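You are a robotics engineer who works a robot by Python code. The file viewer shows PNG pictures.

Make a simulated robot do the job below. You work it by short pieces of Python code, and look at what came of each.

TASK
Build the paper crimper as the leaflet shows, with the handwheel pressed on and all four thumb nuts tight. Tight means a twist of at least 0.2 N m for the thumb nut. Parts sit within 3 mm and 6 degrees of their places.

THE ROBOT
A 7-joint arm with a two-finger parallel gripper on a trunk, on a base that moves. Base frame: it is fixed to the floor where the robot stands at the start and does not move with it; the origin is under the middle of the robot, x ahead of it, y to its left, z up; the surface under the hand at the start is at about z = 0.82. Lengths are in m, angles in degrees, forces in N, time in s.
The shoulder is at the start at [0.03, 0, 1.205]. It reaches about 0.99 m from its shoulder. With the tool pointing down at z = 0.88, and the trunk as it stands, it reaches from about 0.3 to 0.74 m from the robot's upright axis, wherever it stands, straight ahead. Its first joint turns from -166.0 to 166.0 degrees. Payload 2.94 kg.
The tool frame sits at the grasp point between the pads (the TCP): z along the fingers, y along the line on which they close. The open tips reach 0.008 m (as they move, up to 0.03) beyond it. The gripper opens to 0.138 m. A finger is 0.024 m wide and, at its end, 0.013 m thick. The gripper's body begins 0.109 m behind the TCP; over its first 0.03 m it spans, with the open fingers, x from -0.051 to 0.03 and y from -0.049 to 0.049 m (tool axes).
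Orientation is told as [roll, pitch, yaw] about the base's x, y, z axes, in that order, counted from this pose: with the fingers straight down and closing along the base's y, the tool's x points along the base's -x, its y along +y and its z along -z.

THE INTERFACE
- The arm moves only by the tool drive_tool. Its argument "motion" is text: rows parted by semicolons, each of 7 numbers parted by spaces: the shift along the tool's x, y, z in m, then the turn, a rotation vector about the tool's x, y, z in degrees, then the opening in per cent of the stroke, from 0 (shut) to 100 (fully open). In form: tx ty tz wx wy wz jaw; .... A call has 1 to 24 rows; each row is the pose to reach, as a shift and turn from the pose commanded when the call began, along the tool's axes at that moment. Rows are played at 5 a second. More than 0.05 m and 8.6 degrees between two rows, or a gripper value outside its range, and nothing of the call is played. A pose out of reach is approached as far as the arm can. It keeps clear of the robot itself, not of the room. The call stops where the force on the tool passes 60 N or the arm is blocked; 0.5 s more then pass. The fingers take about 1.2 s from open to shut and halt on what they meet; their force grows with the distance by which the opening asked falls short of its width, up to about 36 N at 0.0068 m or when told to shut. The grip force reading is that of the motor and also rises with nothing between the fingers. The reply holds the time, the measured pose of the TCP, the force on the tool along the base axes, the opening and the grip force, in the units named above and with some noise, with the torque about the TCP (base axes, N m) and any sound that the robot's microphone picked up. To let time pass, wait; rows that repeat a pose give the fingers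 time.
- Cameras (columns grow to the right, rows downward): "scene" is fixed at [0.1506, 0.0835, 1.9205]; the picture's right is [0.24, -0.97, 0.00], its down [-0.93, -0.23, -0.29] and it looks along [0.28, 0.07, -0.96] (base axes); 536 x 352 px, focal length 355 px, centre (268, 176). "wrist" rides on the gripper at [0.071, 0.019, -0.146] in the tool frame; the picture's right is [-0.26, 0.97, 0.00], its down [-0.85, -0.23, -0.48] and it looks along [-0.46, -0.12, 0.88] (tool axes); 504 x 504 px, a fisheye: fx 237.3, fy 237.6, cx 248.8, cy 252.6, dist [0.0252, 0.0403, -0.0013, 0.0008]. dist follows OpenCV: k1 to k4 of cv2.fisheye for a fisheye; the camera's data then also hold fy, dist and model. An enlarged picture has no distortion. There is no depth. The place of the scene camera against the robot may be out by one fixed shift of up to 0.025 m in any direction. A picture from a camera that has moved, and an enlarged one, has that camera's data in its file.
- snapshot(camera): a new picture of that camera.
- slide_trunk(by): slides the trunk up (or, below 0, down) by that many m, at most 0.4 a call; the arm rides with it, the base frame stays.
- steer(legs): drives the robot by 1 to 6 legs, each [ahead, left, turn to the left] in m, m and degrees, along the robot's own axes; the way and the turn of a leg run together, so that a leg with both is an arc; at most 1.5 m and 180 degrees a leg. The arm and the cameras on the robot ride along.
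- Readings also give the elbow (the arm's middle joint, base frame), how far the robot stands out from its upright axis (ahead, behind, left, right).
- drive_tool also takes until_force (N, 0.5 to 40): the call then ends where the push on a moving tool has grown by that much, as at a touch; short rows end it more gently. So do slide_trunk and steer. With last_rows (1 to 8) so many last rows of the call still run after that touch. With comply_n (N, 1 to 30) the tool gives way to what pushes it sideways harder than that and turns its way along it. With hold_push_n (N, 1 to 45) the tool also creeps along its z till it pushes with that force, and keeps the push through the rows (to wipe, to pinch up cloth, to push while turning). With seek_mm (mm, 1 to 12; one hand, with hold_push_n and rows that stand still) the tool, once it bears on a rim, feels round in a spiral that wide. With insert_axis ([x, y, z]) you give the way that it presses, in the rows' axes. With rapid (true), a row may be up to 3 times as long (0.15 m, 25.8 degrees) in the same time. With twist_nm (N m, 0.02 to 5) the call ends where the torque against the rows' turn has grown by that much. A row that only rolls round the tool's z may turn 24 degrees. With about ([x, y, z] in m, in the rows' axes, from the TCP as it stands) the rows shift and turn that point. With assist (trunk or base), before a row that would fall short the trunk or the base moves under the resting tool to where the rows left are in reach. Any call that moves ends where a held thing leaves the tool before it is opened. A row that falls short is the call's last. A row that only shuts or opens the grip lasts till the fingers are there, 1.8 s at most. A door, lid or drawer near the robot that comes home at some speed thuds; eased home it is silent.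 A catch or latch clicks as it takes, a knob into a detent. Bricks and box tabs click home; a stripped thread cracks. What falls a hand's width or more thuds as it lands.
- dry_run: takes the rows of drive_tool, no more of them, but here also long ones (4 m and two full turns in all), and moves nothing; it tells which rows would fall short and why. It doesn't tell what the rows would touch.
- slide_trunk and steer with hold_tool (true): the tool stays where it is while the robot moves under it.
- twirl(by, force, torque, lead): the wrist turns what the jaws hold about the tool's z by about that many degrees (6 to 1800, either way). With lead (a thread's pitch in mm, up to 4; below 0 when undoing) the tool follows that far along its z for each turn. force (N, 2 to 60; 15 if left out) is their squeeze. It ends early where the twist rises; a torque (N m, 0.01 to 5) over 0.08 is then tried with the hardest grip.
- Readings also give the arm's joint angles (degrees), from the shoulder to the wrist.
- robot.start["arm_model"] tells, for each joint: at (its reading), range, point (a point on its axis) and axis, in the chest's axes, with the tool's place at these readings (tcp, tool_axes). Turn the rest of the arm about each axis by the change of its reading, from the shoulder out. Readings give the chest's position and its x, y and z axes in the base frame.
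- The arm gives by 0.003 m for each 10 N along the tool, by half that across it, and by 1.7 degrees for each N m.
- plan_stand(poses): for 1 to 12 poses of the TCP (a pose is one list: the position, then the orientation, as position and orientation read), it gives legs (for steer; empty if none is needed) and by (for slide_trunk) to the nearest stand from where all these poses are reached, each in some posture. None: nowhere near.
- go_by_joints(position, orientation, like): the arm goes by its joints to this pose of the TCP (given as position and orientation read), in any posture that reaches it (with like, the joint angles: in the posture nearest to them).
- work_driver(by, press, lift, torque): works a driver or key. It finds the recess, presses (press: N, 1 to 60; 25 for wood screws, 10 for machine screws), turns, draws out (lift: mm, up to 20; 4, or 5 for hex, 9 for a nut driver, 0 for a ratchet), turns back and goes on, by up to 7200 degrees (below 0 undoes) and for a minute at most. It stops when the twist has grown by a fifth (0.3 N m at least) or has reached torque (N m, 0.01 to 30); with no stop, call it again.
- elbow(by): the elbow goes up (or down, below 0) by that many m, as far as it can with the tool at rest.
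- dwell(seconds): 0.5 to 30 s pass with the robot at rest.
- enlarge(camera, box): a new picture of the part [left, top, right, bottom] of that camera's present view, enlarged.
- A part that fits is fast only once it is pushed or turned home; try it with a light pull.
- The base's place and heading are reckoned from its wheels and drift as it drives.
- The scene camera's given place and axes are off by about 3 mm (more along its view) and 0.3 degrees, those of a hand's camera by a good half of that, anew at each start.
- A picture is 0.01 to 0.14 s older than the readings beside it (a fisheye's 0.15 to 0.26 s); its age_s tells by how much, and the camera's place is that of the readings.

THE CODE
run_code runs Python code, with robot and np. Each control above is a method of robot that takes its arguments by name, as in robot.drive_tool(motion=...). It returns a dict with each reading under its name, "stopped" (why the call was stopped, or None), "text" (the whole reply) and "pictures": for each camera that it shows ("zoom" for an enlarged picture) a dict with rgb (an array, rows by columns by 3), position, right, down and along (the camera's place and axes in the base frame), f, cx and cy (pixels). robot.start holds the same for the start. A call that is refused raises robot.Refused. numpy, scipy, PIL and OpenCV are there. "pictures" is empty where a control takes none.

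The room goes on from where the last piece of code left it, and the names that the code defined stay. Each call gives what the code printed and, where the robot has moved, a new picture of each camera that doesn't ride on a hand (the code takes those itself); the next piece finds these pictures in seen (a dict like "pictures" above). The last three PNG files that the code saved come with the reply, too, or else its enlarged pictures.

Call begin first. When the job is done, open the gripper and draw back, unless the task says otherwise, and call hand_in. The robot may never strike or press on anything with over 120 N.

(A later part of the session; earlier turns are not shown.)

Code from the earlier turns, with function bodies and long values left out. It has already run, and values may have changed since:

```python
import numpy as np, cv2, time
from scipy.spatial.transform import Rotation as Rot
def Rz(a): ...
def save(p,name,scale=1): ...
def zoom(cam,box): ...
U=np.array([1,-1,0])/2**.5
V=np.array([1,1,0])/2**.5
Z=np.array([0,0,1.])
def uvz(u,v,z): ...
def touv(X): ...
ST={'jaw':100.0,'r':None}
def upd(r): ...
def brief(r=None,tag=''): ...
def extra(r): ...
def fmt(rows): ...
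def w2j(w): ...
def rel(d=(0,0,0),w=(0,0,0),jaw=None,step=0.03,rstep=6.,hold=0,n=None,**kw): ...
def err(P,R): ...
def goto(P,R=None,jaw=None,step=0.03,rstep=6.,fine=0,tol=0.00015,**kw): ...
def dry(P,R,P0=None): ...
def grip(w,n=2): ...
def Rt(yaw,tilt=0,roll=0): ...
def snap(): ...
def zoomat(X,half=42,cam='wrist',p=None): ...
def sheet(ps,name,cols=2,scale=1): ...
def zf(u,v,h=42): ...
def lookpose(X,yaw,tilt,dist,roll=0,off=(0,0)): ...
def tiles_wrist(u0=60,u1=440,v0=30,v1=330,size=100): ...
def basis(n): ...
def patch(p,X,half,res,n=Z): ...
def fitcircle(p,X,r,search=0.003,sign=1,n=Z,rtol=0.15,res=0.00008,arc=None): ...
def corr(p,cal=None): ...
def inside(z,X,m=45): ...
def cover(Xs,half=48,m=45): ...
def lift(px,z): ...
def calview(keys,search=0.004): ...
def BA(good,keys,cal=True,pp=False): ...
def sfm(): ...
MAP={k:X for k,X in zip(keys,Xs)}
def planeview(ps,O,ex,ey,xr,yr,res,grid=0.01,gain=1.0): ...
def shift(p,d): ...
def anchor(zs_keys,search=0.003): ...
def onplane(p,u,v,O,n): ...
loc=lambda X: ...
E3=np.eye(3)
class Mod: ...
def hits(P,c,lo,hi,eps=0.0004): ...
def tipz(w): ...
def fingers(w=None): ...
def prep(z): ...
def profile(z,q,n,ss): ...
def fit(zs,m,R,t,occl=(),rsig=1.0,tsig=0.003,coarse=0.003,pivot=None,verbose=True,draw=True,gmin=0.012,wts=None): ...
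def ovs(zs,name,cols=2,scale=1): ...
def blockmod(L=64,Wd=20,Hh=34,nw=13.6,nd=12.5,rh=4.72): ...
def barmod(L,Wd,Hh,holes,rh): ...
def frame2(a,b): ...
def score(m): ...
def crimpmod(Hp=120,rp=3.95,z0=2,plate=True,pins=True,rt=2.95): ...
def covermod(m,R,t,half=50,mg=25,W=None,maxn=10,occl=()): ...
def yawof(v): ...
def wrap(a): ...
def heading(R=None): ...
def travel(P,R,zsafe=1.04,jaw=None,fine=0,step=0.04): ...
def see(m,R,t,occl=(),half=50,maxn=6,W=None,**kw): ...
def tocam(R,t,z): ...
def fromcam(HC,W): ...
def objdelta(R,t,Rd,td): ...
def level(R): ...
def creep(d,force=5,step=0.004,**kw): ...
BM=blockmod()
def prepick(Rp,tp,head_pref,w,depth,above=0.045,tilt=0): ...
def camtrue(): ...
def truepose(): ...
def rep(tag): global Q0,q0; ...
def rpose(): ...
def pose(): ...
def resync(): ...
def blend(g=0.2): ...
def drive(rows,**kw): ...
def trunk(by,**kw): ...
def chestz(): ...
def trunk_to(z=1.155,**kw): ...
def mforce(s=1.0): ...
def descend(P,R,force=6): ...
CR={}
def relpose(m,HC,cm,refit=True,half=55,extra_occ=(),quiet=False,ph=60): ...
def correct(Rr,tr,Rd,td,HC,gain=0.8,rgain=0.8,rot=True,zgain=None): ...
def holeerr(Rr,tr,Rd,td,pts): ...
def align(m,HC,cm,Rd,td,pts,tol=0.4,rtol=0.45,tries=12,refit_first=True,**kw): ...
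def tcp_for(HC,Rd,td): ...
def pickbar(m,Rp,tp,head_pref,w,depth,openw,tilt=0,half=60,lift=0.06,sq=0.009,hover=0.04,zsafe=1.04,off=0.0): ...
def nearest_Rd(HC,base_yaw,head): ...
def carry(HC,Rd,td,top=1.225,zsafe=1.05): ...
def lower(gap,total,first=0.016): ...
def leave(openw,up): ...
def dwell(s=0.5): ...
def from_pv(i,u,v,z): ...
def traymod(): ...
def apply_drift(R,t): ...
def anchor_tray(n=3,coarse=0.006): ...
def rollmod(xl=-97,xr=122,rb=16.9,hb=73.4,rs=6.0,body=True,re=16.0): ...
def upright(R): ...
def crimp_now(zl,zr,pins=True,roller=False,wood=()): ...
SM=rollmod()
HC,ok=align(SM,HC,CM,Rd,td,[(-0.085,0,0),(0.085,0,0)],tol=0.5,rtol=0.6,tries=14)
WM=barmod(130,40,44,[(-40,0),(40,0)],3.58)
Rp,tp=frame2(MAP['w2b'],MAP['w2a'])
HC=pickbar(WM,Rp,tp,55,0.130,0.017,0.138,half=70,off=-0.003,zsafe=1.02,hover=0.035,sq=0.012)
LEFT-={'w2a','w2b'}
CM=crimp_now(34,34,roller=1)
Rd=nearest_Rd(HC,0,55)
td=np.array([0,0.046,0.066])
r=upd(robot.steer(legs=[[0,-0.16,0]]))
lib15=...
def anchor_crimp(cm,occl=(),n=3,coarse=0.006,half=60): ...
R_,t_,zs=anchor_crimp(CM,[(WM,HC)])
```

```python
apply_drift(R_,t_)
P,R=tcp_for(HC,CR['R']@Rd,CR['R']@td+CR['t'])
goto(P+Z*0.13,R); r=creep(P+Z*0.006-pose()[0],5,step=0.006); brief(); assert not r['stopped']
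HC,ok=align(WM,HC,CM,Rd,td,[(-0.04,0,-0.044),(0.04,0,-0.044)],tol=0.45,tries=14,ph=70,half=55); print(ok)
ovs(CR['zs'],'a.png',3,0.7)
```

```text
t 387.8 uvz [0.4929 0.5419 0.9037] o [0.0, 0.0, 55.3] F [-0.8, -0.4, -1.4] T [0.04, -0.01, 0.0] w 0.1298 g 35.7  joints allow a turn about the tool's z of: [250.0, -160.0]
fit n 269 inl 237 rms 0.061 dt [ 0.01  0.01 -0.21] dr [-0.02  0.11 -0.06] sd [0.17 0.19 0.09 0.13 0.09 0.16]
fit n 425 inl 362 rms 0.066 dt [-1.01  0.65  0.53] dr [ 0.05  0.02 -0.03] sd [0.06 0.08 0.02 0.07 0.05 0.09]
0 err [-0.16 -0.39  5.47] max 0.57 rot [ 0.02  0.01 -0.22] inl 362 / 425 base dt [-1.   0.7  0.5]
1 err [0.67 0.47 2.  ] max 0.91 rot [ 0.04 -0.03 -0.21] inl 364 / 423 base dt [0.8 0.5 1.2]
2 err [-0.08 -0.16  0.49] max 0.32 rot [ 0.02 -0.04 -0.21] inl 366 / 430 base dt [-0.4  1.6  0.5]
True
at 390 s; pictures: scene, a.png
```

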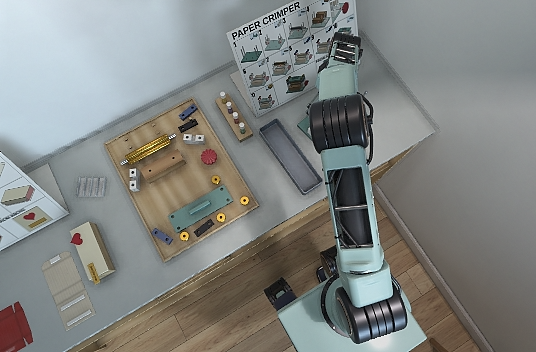

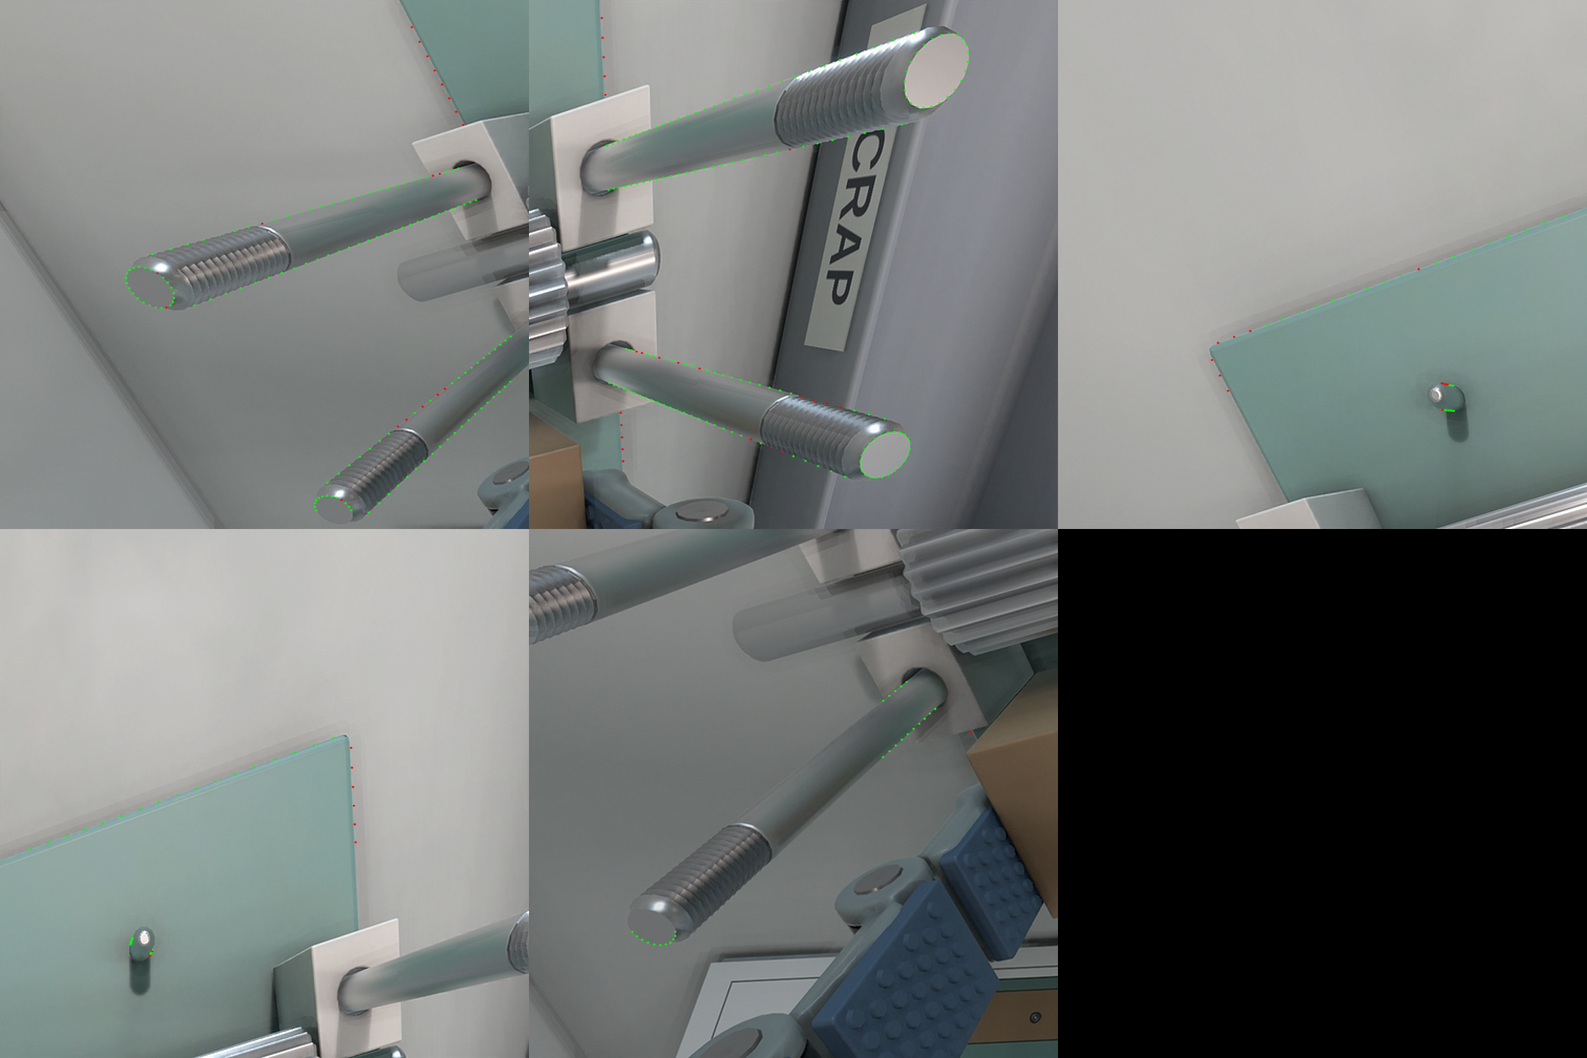

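```python
f0=mforce(); z0=chestz()
r=trunk(-0.029,until_force=4); print(round(chestz()-z0,4),mforce()-f0,r['stopped'])
Rr,tr,HC=relpose(WM,HC,CM,ph=70); print(tr*1000,Rot.from_matrix(Rr@Rd.T).as_rotvec(degrees=True))
if abs(tr[2]-0.0433)<0.0015:
    grip(0.138,3); dwell(); r=creep(Z*0.04,6,step=0.004); brief(); assert not r['stopped']
    goto(pose()[0]+Z*0.10); trunk_to(1.14)
    Rp,tp=frame2(MAP['w1b'],MAP['w1a'])
    HC=pickbar(WM,Rp,tp,55,0.130,0.017,0.138,half=70,off=0.004,zsafe=1.0,hover=0.035,sq=0.012); LEFT-={'w1a','w1b'}
```

```text
-0.0207 [0.14 0.08 1.6 ] the force on the tool changed by as much as was asked; the commanded pose is now the measured one
fit n 269 inl 264 rms 0.067 dt [-0.07 -0.03  0.16] dr [ 0.02 -0.07 -0.01] sd [0.16 0.19 0.09 0.11 0.08 0.18]
fit n 375 inl 317 rms 0.072 dt [-0.07  0.39  1.22] dr [ 0.01 -0.01  0.01] sd [0.06 0.07 0.03 0.08 0.06 0.08]
[-0.0912 46.3805 43.1681] [ 0.0437 -0.1512 -0.2369]
 t 398.5 uvz [0.4933 0.5414 0.9129] o [-0.1, -0.1, 55.3] F [-0.3, 1.0, -1.1] T [0.02, -0.01, 0.03] w 0.1379 g 0.0  joints allow a turn about the tool's z of: [250.0, -160.0]
fit n 288 inl 274 rms 0.092 dt [ 0.29  0.49 -0.67] dr [ 0.2   0.01 -0.02] sd [0.2  0.2  0.1  0.08 0.09 0.2 ]
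seen off map [ 0.2882  0.4454 -0.6208]
gripped t 409.2 uvz [-0.0488  0.6343  0.8661] o [0.1, 0.0, 44.7] F [0.03, -0.09, 1.28] T [0.12, 0.06, 0.01] w 0.1297 g 35.7  
lifted t 412.1 uvz [-0.0515  0.6326  0.9275] o [0.1, 0.0, 44.7] F [0.12, 0.32, -1.93] T [-0.03, 0.04, -0.01] w 0.1297 g 35.4  
fit n 265 inl 231 rms 0.067 dt [-3.23 -0.96  0.26] dr [0.25 0.19 0.01] sd [0.22 0.2  0.12 0.12 0.1  0.15]
in tool [-0.0032  0.0034 -0.0057] tilt [ 0.31 -0.04 -0.  ]
at 412 s; pictures: scene, a.png
```

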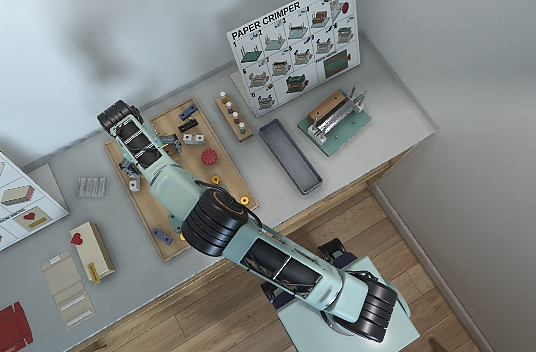

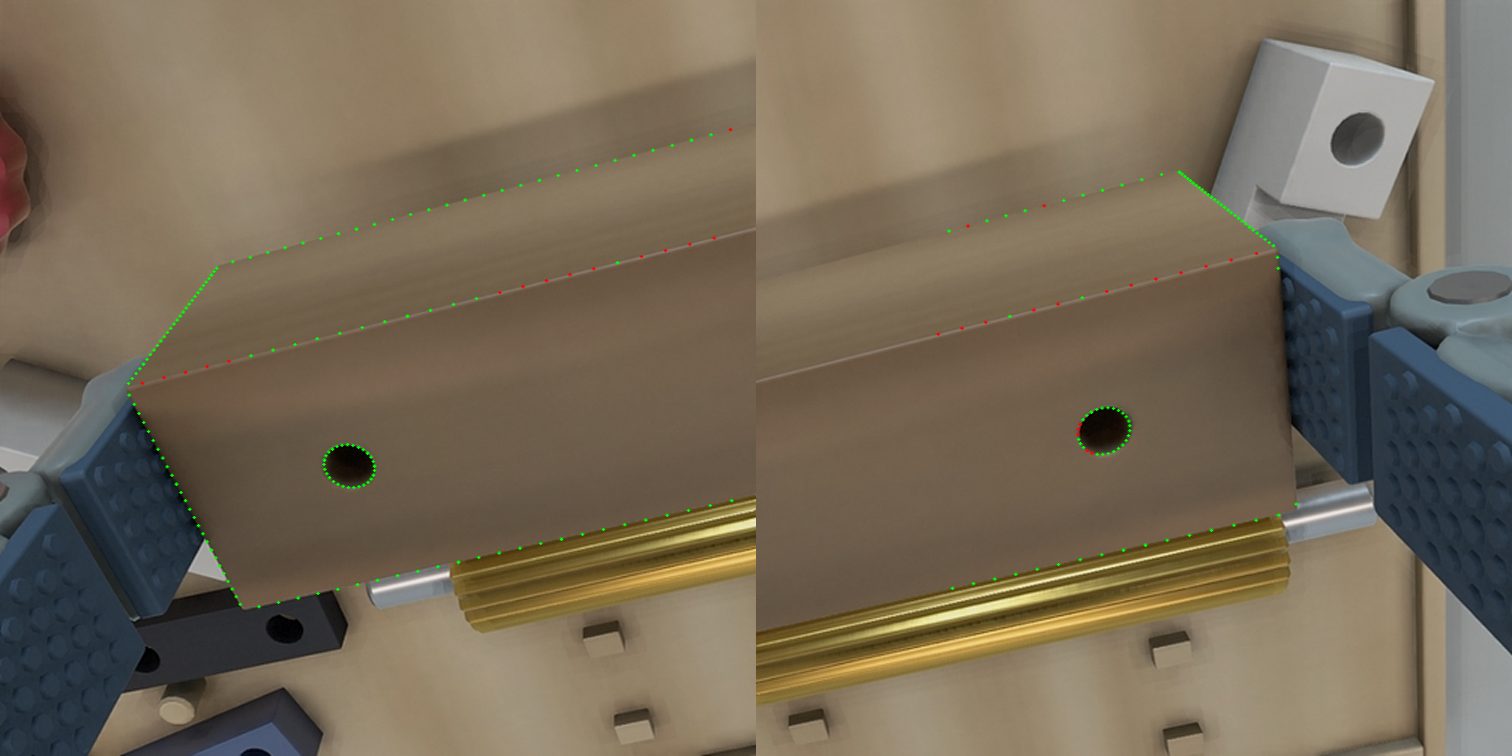

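```python
CM=crimp_now(34,34,roller=1,wood=(1,))
Rd=nearest_Rd(HC,0,55); td=np.array([0,-0.046,0.066])
carry(HC,Rd,td+[0,0,0.12],top=1.18,zsafe=1.05)
P,R=tcp_for(HC,CR['R']@Rd,CR['R']@td+CR['t']); r=creep(P+Z*0.006-pose()[0],5,step=0.006); brief(); assert not r['stopped']
HC,ok=align(WM,HC,CM,Rd,td,[(-0.04,0,-0.044),(0.04,0,-0.044)],tol=0.45,tries=14,ph=70,half=55); print(ok)
if ok:
    f0=mforce(); z0=chestz()
    r=trunk(-0.029,until_force=4); print(round(chestz()-z0,4),mforce()-f0,r['stopped'])
    Rr,tr,HC=relpose(WM,HC,CM,ph=70); print(tr*1000,Rot.from_matrix(Rr@Rd.T).as_rotvec(degrees=True))
    W=corr(snap()); p,Rm=pose(); print('in tool',Rm.T@(fromcam(HC,W)[1]-p))
save(snap(),'a.png',1.5)
```

```text
over t 419.1 uvz [0.5092 0.4399 1.0218] o [-0.1, 0.2, 55.5] F [-0.4, -0.36, -1.53] T [-0.03, 0.02, -0.02] w 0.1297 g 35.6  
 t 424.3 uvz [0.511  0.4408 0.9028] o [0.0, 0.3, 55.5] F [1.2, -0.4, -1.5] T [0.0, 0.04, 0.02] w 0.1297 g 36.2  joints allow a turn about the tool's z of: [270.0, -170.0]
fit n 252 inl 243 rms 0.063 dt [-0.11 -0.02 -0.03] dr [-0.1  -0.17 -0.07] sd [0.17 0.18 0.1  0.11 0.08 0.16]
fit n 89 inl 52 rms 0.084 dt [ 0.12 -0.07 -0.92] dr [ 0.    0.01 -0.02] sd [0.13 0.14 0.09 0.17 0.13 0.3 ]
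0 err [-0.43  2.57  6.91] max 2.64 rot [-0.05 -0.05  0.05] inl 52 / 89 base dt [ 0.1 -0.1 -0.9]
1 err [ 0.03 -4.24  2.34] max 4.27 rot [-0.07 -0.04 -0.05] inl 60 / 78 base dt [ 0.2  1.2 -0.3]
2 err [-0.26  3.79 -0.01] max 3.81 rot [-0.05 -0.03  0.01] inl 47 / 78 base dt [ 0.1 -1.4 -0.5]
3 err [-0.81 -3.72 -0.6 ] max 3.88 rot [-0.1  -0.17 -0.11] inl 60 / 77 base dt [0.3 2.8 0.7]
4 err [0.14 3.53 0.48] max 3.59 rot [-0.1  -0.04 -0.07] inl 51 / 81 base dt [ 0.  -1.9  0.3]
5 err [ 1.21 -4.04 -0.19] max 4.26 rot [-0.07 -0.03 -0.07] inl 58 / 76 base dt [0.1 2.7 0. ]
6 err [-0.38 -1.2  -0.67] max 1.32 rot [-0.19 -0.04 -0.09] inl 63 / 82 base dt [-1.2  2.   0.1]
7 err [-0.49  0.19 -0.21] max 0.54 rot [-0.02 -0.09 -0.06] inl 64 / 81 base dt [-0.2  3.1  0.1]
8 err [-0.36  4.32  0.22] max 4.36 rot [-0.01 -0.09 -0.04] inl 50 / 79 base dt [-0.3 -0.9  0.2]
9 err [0.95 0.81 0.15] max 1.28 rot [-0.07 -0.09 -0.06] inl 45 / 76 base dt [ 0.7 -2.9  0.3]
10 err [-0.45  0.85 -0.45] max 0.99 rot [-0.02 -0.13 -0.05] inl 44 / 73 base dt [ 1.5 -1.   0.1]
11 err [ 0.45 -4.13  0.26] max 4.24 rot [-0.11 -0.1  -0.12] inl 59 / 75 base dt [1.  1.6 0.4]
12 err [-0.06  0.03 -0.06] max 0.11 rot [-0.18  0.   -0.08] inl 64 / 80 base dt [ 0.1  2.4 -0.5]
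True
-0.0238 [-0.4  -0.73  1.1 ] the force on the tool changed by as much as was asked; the commanded pose is now the measured one
fit n 266 inl 246 rms 0.065 dt [0.01 0.02 0.04] dr [ 0.09 -0.03  0.03] sd [0.17 0.18 0.09 0.1  0.08 0.15]
fit n 64 inl 50 rms 0.061 dt [-1.18  1.86  0.6 ] dr [-0.   -0.02  0.08] sd [0.15 0.15 0.08 0.17 0.16 0.28]
[ -0.1244 -46.7675  44.1402] [0.0025 0.0158 0.0283]
in tool [-0.0045  0.0022 -0.007 ]
at 442 s; pictures: scene, a.png
```

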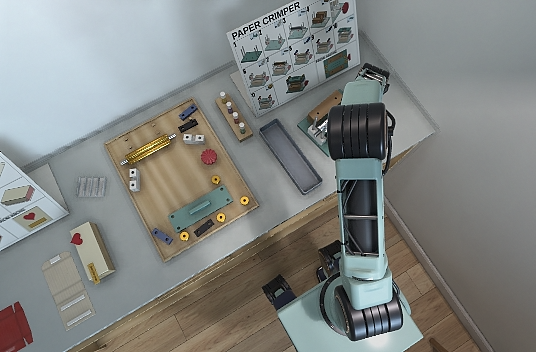

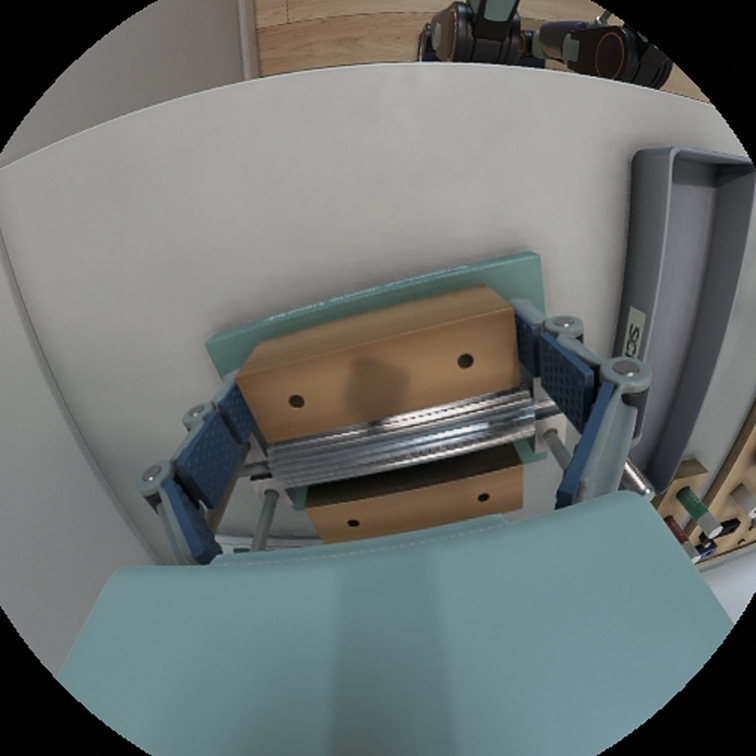

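```python
grip(0.138,3); dwell(); p,Rm=pose(); rel(Rm[:,1]*0.0015); r=creep(Z*0.04,6,step=0.004); brief(); assert not r['stopped']
goto(pose()[0]+Z*0.10)
P,R=lookpose(CR['t']+Z*0.04,55,-8,0.33,off=(0.06,0)); goto(P,R); dwell(0.6)
CM=crimp_now(34,34,pins=False,roller=1,wood=(1,-1))
def check(parts,cm,half=55):
    W=corr(snap()); Rc,tc,zs,i=see(cm,CR['R'],CR['t'],rsig=0.15,half=half,W=W,maxn=6); out=list(zs)
    for nm,m,Rd,td,rs in parts:
        oc=Mod(); 
        for lo,hi in cm.B:
            c=(lo+hi)/2
            if np.linalg.norm(c[:2]-np.array(td)[:2])>0.02 or not(lo[2]-0.002<td[2]<hi[2]+0.002): oc.B.append((lo,hi))
        R_,t_,z2,i=see(m,Rc@Rd,Rc@np.array(td)+tc,occl=[(oc,Rc,tc)],rsig=rs,tsig=0.002,half=half,W=W,coarse=0.002,verbose=False,maxn=3)
        print(nm,'off',((Rc.T@(t_-tc)-td)*1e3).round(2),'rot',Rot.from_matrix(Rc.T@R_@Rd.T).as_rotvec(degrees=True).round(2),i['inl'],'/',i['n']); out+=z2
    return out
zs=check([('wood back',WM,E3,(0,0.046,0.0433),1),('wood front',WM,E3,(0,-0.046,0.0433),1),('blockL',BM,Rz(90),(-0.085,0,0.0333),0.5),('blockR',BM,Rz(90),(0.085,0,0.0333),0.5),('silver',SM,E3,(0,0,0.0268),(0.01,.5,.5))],CM)
save(zoomat(CR['t']+Z*0.04,110),'a.png',2)
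```

```text
t 446.5 uvz [0.5098 0.4414 0.9146] o [0.1, 0.2, 55.5] F [-0.2, 0.0, 1.0] T [0.02, -0.03, 0.01] w 0.1378 g 0.0  joints allow a turn about the tool's z of: [260.0, -170.0]
fit n 420 inl 318 rms 0.078 dt [ 0.17  1.11 -0.77] dr [ 0.   -0.06  0.07] sd [0.06 0.06 0.03 0.06 0.05 0.23]
wood back off [-0.24  0.39  0.11] rot [ 0.35 -0.19 -0.29] 235 / 247
wood front off [-0.38  0.55 -0.46] rot [ 0.06 -0.15  0.  ] 174 / 190
blockL off [-0.47 -0.21 -0.05] rot [0.03 0.02 0.24] 104 / 175
blockR off [ 0.58 -0.54 -0.38] rot [-0.   -0.05 -0.34] 113 / 173
silver off [-0.61  0.13 -0.97] rot [ 0.    0.12 -0.18] 145 / 173
at 449 s; pictures: scene, a.png
```

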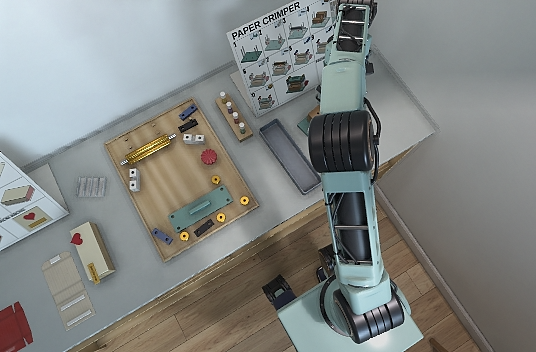

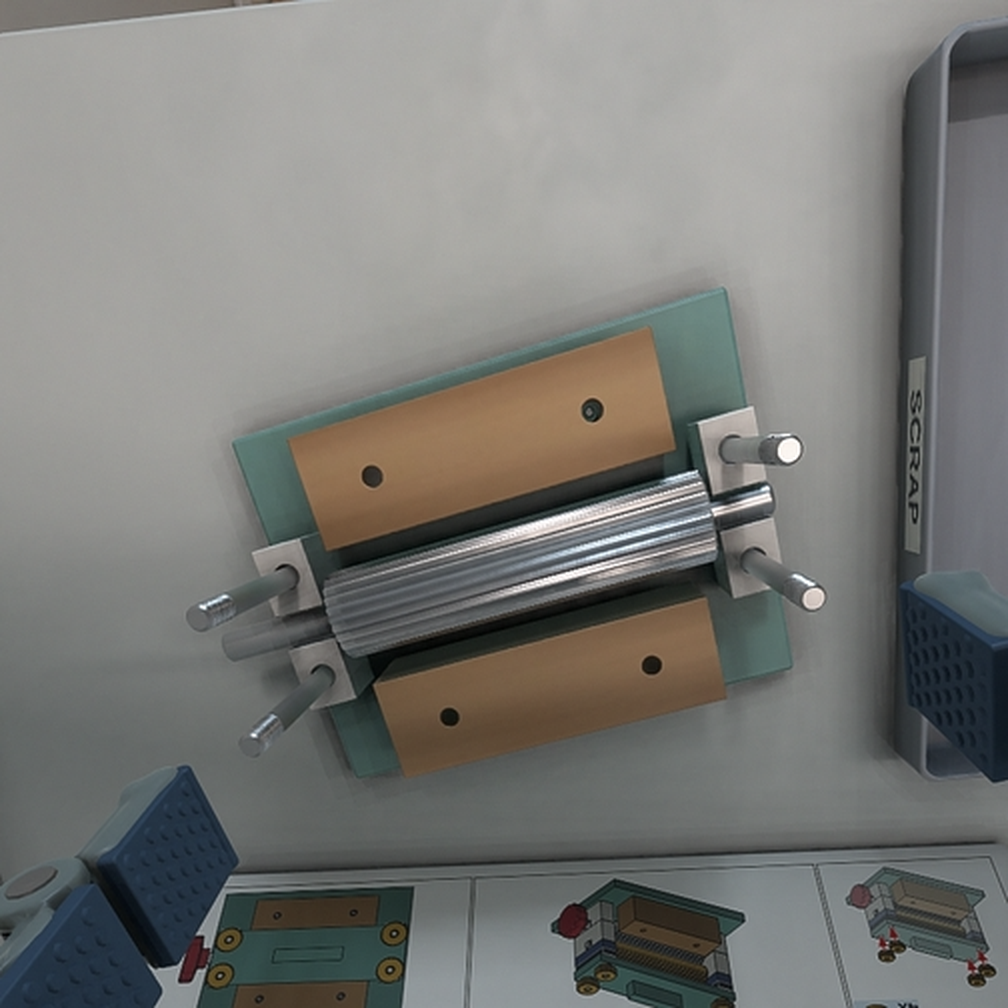

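```python
CR['t']=CR['t']+CR['R']@np.array([0.0,0.0008,0.0])
X=MAP['wheel']; WH=[]
for yaw,tilt in [(-45,-18),(-45,30)]:
    P,R=lookpose(X,yaw,tilt,0.23,off=(0.03,0)); t=dry(P,R); print(touv(P),t[:60])
    travel(P,R,zsafe=1.04 if not WH else 0.93,jaw=w2j(0.075)); dwell(0.6)
    W=corr(snap()); z=corr(zoomat(X,42,p=W)); WH.append((z,fingers()))
sheet([planeview(z,X,U,-V,(-0.035,0.035),(-0.035,0.035),0.0001,grid=0.005,gain=1.3) for z,f in WH],'a.png',2)
```

```text
[0.1173 0.5914 0.9187] every row is in reach
[0.0563 0.5914 0.9191] every row is in reach
at 458 s; pictures: scene, a.png
```

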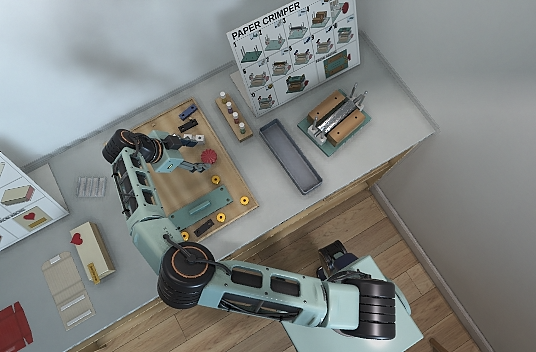

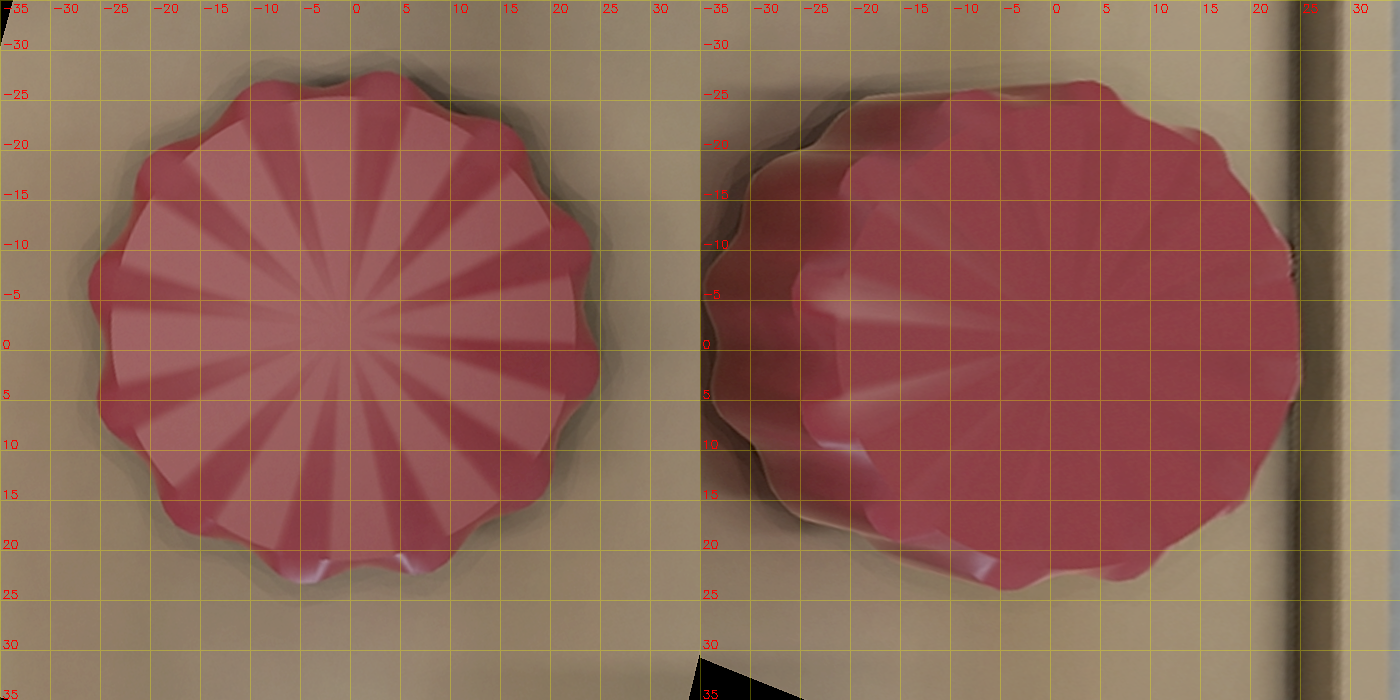

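```python
X=MAP['wheel']+U*(-0.0006)+V*0.0018
hw=-38.7; Rg=Rt(hw,45); Cw=X-Z*0.006
Pg=Cw+Z*0.0025-Rg[:,2]*(0.0295-0.010)
print(dry(Pg,Rg))
goto(Pg-Rg[:,2]*0.02+Z*0.035,Rg,jaw=w2j(0.066)); dwell(); goto(Pg-Rg[:,2]*0.02+Z*0.012,Rg); dwell(); brief()
z=corr(zoomat(X,60)); 
r=creep(Pg-pose()[0],4,step=0.003); brief(); assert not r['stopped']
z2=corr(zoomat(X,60)); sheet([z,z2],'a.png',2,1.5)
```

```text
every row is in reach
 t 460.8 uvz [0.0593 0.5903 0.8882] o [-0.1, -45.2, -38.7] F [-0.03, 0.06, 0.01] T [-0.03, -0.02, 0.02] w 0.0665 g 0.0  
 t 463.1 uvz [0.0713 0.5929 0.8619] o [-0.2, -45.2, -38.7] F [-0.4, 0.5, -0.3] T [0.02, 0.0, -0.03] w 0.0665 g 0.0  joints allow a turn about the tool's z of: [80.0, -310.0]
at 463 s; pictures: scene, a.png
```

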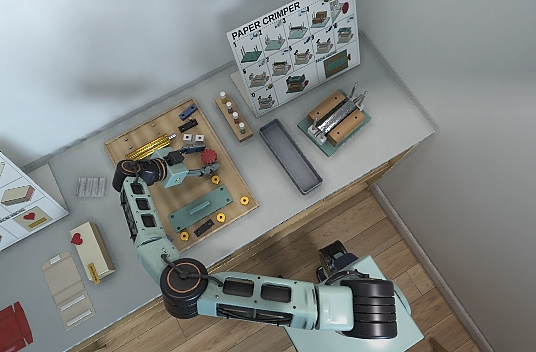

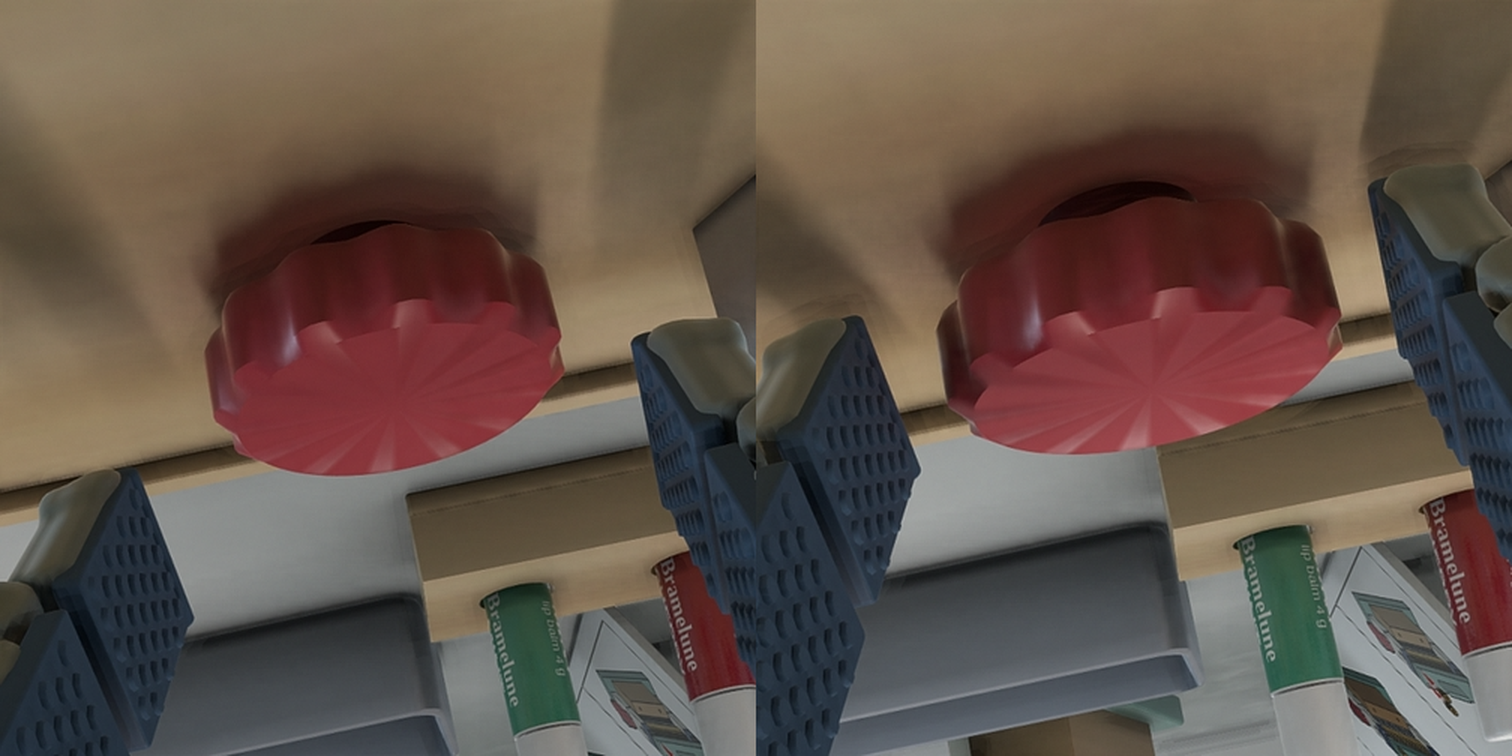

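```python
grip(0.040,3); dwell(); brief(tag='gripped')
z=corr(zoomat(X,60))
r=creep(Z*0.01,10,step=0.003); rel(Z*0.05); dwell(); brief()
z2=corr(zoomat(X+Z*0.06,60)); W=corr(snap())
Rw0=Rz(-45+21.3)  # wheel frame: z out of its top face, x at a lobe
HCw=tocam(Rw0,X+Z*0.06,W)
sheet([z,z2],'a.png',2,1.5)
```

```text
gripped t 464.7 uvz [0.0714 0.5928 0.8619] o [-0.2, -45.2, -38.7] F [0.03, -0.73, 0.02] T [0.01, 0.02, -0.02] w 0.0504 g 32.0  
 t 467.3 uvz [0.0735 0.5925 0.9195] o [-0.1, -45.1, -38.7] F [-0.47, 0.17, -0.19] T [-0.02, 0.02, -0.01] w 0.0504 g 32.1
at 467 s; pictures: scene, a.png
```

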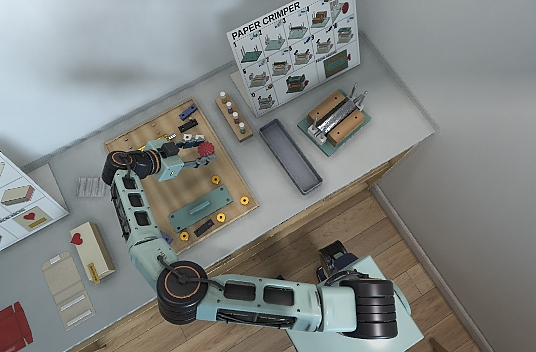

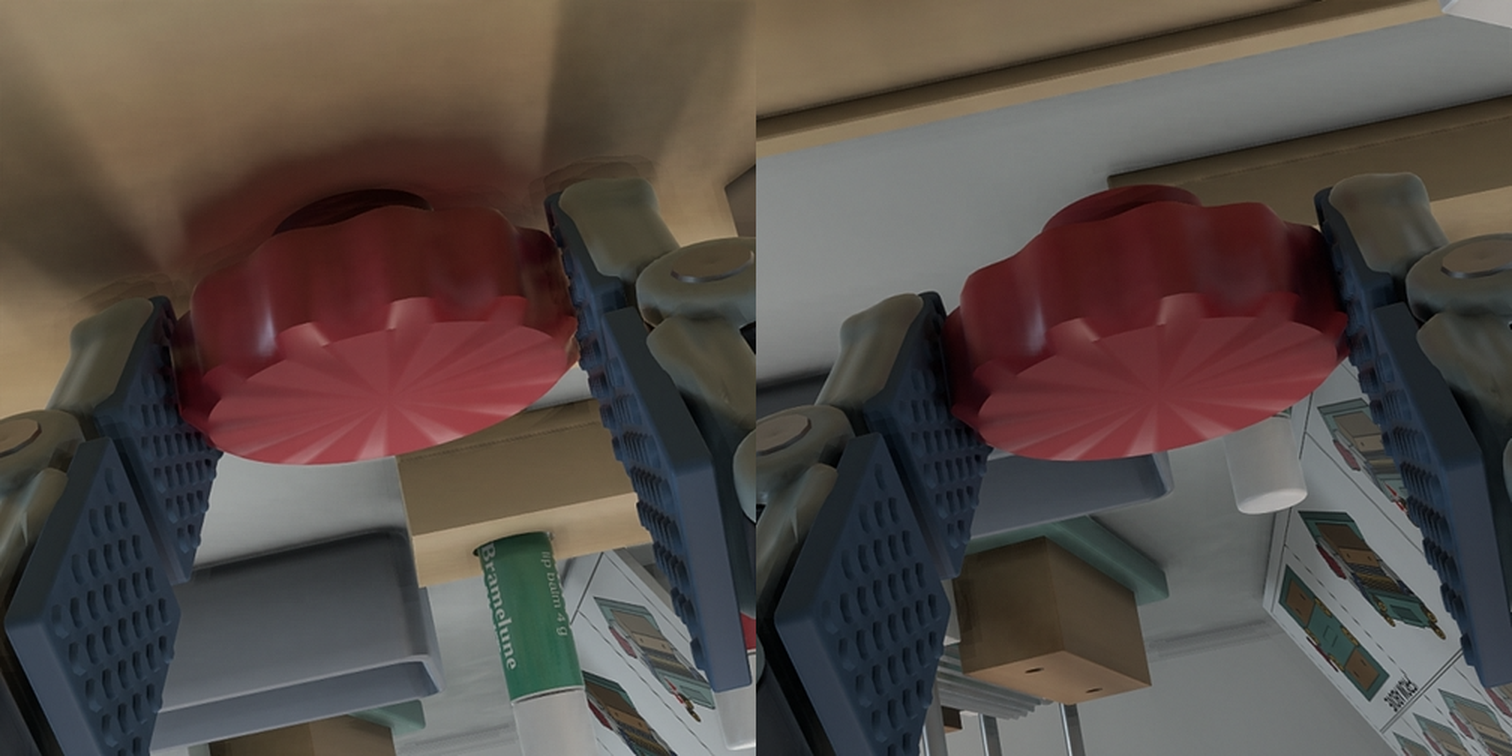

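```python
lib16=r'''
def wheelmod(rh=13.0,T=12.0,Hh=22.0,rb=6.1,top=True,r0=24.9,a=0.9):
    m=Mod()
    if top: m.circ((0,0,0),(0,0,1),23.3)
    ph=np.radians(np.arange(0,361,5)); r=r0+a*np.cos(12*ph); P=np.stack([r*np.cos(ph),r*np.sin(ph),0*r-T],1)
    for i in range(len(P)-1): m.line(P[i],P[i+1])
    m.circ((0,0,-Hh),(0,0,-1),rh,True); m.circ((0,0,-Hh),(0,0,-1),rb); m.cyl((0,0,-Hh+1),(0,0,-T-1),rh)
    for ang in (10,25,45,65,80):
        x,y=24.3*np.cos(np.radians(ang)),24.3*np.sin(np.radians(ang)); m.occ((-x,-y,-T-0.2),(x,y,0.2))
    for ang in (20,45,70):
        x,y=rh*np.cos(np.radians(ang)),rh*np.sin(np.radians(ang)); m.occ((-x,-y,-Hh),(x,y,-T))
    return m
'''
open('lib.py','a').write(lib16); exec(lib16)
for rh in (12,13,14,15):
  for T in (11,12,13):
    R_,t_,i=fit([z2],wheelmod(rh=rh,T=T),Rw0,X+Z*0.06,[fingers()],rsig=1.5,tsig=0.002,draw=False,verbose=False); print(rh,T,i['inl'],i['n'],i['dt'].round(1),i['dr'].round(1))
z2.pop('ov',None); R_,t_,i=fit([z2],wheelmod(rh=14),Rw0,X+Z*0.06,[fingers()],rsig=1.5,tsig=0.002); ovs([z2],'a.png',1)
Cs=uvz(-0.03,0.585,0.8284+0.0252)
Rs_=Rt(hw,-45); print(dry(Cs-Rs_[:,2]*0.0195,Rs_))
goto(uvz(-0.02,0.585,0.95),Rt(hw,0),step=0.02,rstep=4); goto(uvz(-0.02,0.585,0.92),Rs_,step=0.02,rstep=4); dwell(); brief(); print(ST['r']['joint angles'])
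W=corr(snap()); Rw,tw=fromcam(HCw,W); print(touv(tw),touv(Rw[:,2]))
save(zoomat(tw,40,'scene'),'b.png',1.5)
```

```text
12 11 86 173 [0.3 1.1 1.5] [-0.7 -1.4  0.1]
12 12 108 170 [0.2 1.4 1.7] [-0.5 -1.1 -0.2]
12 13 94 168 [1.4 0.6 1.8] [ 0.2 -0.2  0.1]
13 11 97 179 [1.6 1.1 2.1] [-0.2  0.5 -0. ]
13 12 86 173 [0.7 1.2 1.6] [-0.6 -1.1 -0.1]
13 13 88 170 [1.4 0.8 1.8] [ 0.1 -0.2  0. ]
14 11 100 179 [1.8 0.6 1.9] [0.1 0.3 0. ]
14 12 94 177 [1.3 0.6 2. ] [0.3 0.2 0.2]
14 13 96 174 [1.6 0.6 1.7] [ 0.1 -0.2  0.1]
15 11 92 180 [2.5 0.5 1.7] [ 0.1  0.4 -0. ]
15 12 95 176 [0.4 1.4 1.7] [-0.5 -1.1 -0. ]
15 13 80 175 [1.8 0.5 1.9] [0.1 0.3 0.3]
fit n 177 inl 94 rms 0.083 dt [1.32 0.62 1.98] dr [0.26 0.2  0.16] sd [0.32 0.38 1.23 0.61 0.57 0.36]
every row is in reach
 t 473.5 uvz [-0.0199  0.5858  0.922 ] o [0.4, 45.0, -38.2] F [-0.46, 0.38, -0.47] T [-0.04, -0.04, -0.03] w 0.0504 g 32.6  
[-18.1, 57.0, -24.0, 82.1, 71.1, 73.2, 44.5]
[-0.0292  0.5813  0.9084] [ 0.9936  0.1127 -0.0016]
at 473 s; pictures: scene, a.png, b.png
```

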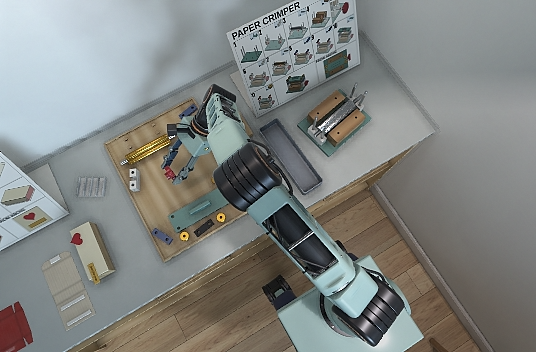

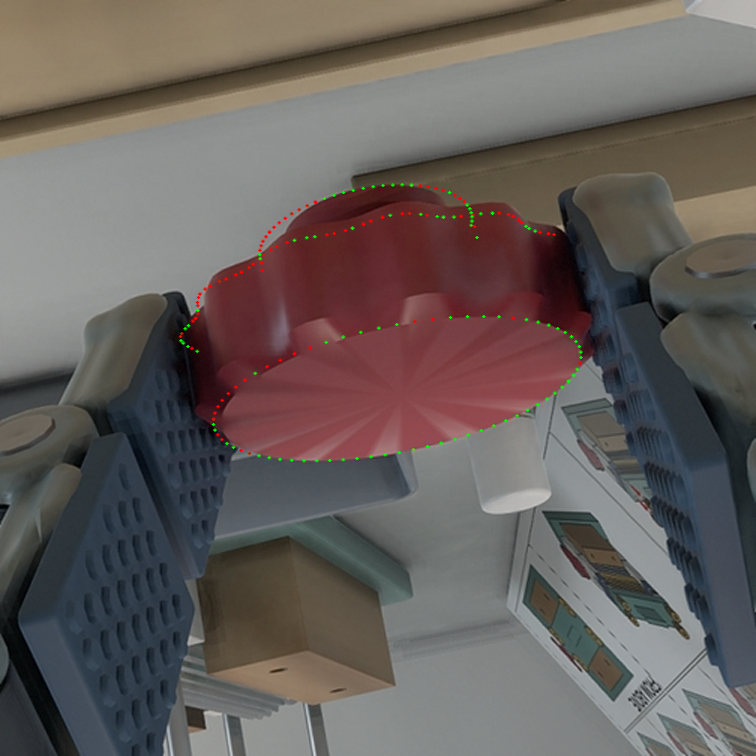

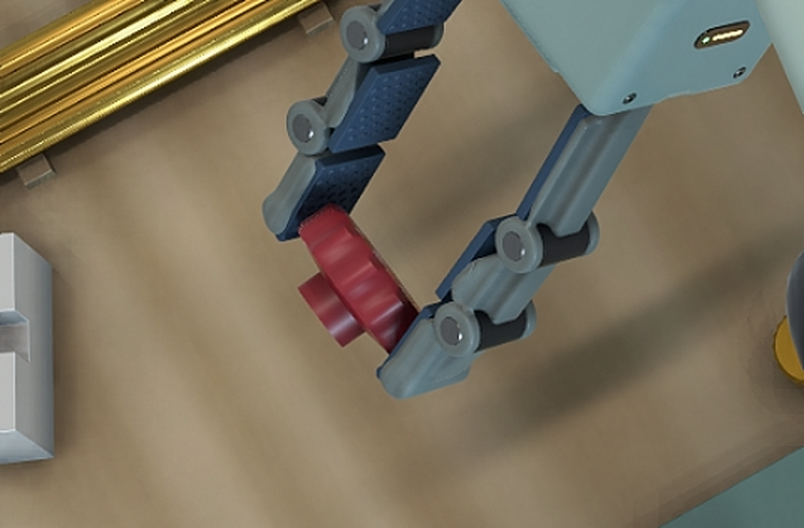

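```python
r=creep(-Z*0.04,4,step=0.004); brief(); assert not r['stopped']
f0=mforce(); z0=chestz()
r=trunk(-0.022,until_force=2); print(round(chestz()-z0,4),mforce()-f0,r['stopped'])
W=corr(snap()); Rw,tw=fromcam(HCw,W); print(touv(tw),touv(Rw[:,2]))
za=corr(zoomat(tw,60))
if r['stopped'] and abs(tw[2]-0.8535)<0.004:
    drive([[0,0,0,0,0,0,w2j(w)] for w in (0.044,0.048,0.052,0.056,0.060,0.064,0.068)]); dwell(1); brief()
zb=corr(zoomat(tw,60)); sheet([za,zb],'a.png',2,1.5)
save(zoomat(tw,40,'scene'),'b.png',1.5)
```

```text
t 475.8 uvz [-0.0206  0.5845  0.8804] o [0.3, 45.1, -38.3] F [-1.0, -0.5, -0.7] T [0.0, 0.04, 0.0] w 0.0504 g 32.4  joints allow a turn about the tool's z of: [130.0, -290.0]
-0.0149 [-0.11  0.29  0.31] the force on the tool changed by as much as was asked; the commanded pose is now the measured one
[-0.0298  0.5841  0.8568] [ 0.9936  0.1129 -0.0033]
 t 482.3 uvz [-0.019   0.5844  0.8681] o [0.4, 45.0, -38.2] F [0.22, 0.19, -0.29] T [-0.01, 0.0, -0.03] w 0.0684 g 0.1
at 482 s; pictures: scene, a.png, b.png
```

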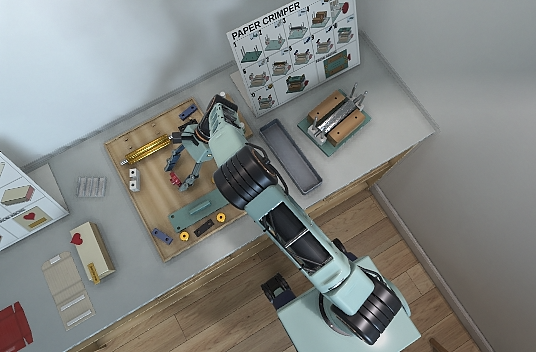

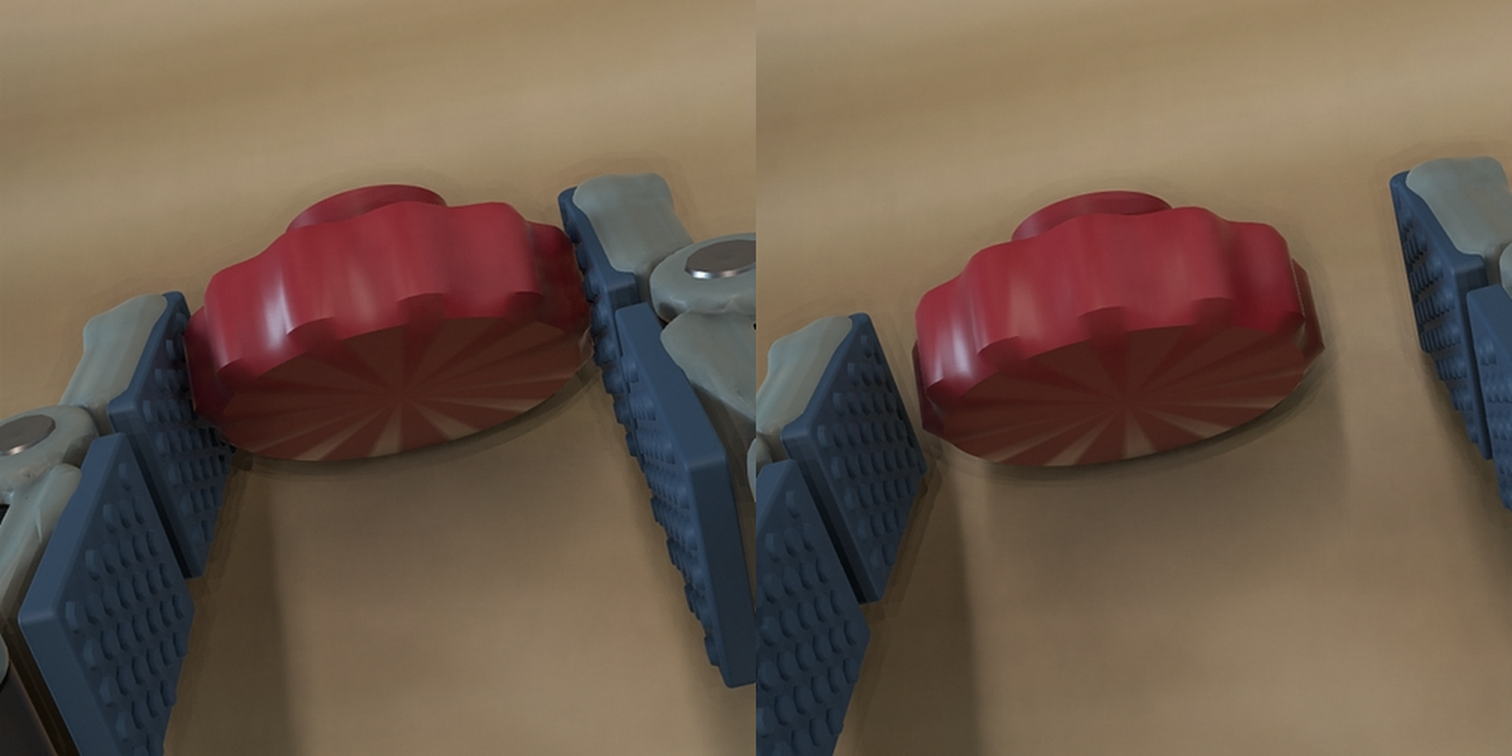

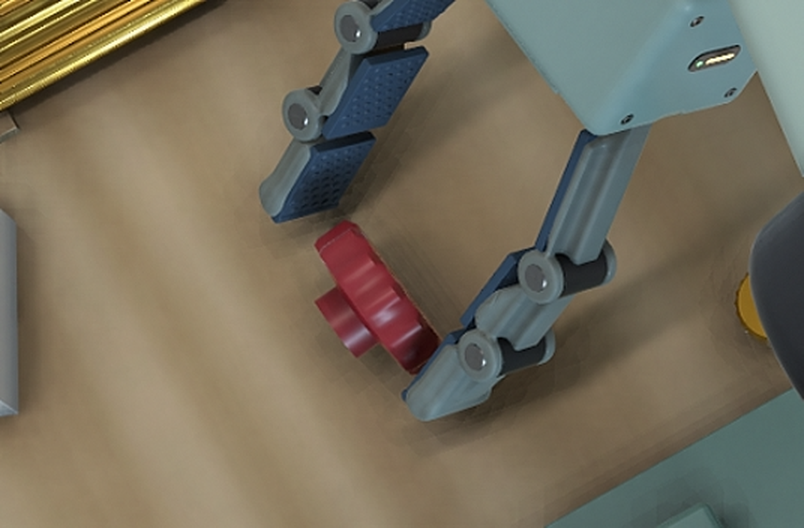

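```python
grip(0.085,2); p,Rm=pose(); r=creep(-Rm[:,2]*0.03+Z*0.03,4,step=0.004); brief()
Xw=tw-V*0.004-Rw[:,2]*0.011; Xw[2]=0.8535
goto(uvz(-0.03,0.585,0.96),Rt(hw,0),step=0.02,rstep=6)
WS=[]
for tilt,dist in [(42,0.235),(0,0.235)]:
    P,R=lookpose(Xw,hw,tilt,dist); print(touv(P),dry(P,R)[:50])
    goto(P,R,step=0.02); dwell(0.6); W=corr(snap()); WS.append((corr(zoomat(Xw,42,p=W)),fingers()))
sheet([z for z,f in WS],'a.png',2,1.7)
```

```text
t 486.4 uvz [0.0013 0.5874 0.919 ] o [0.4, 45.0, -38.2] F [-0.1, 0.2, -0.4] T [0.01, -0.01, -0.01] w 0.0854 g 0.1  joints allow a turn about the tool's z of: [130.0, -290.0]
[-0.0918  0.5731  0.9113] every row is in reach
[-0.0402  0.5788  0.9309] every row is in reach
at 494 s; pictures: scene, a.png
```

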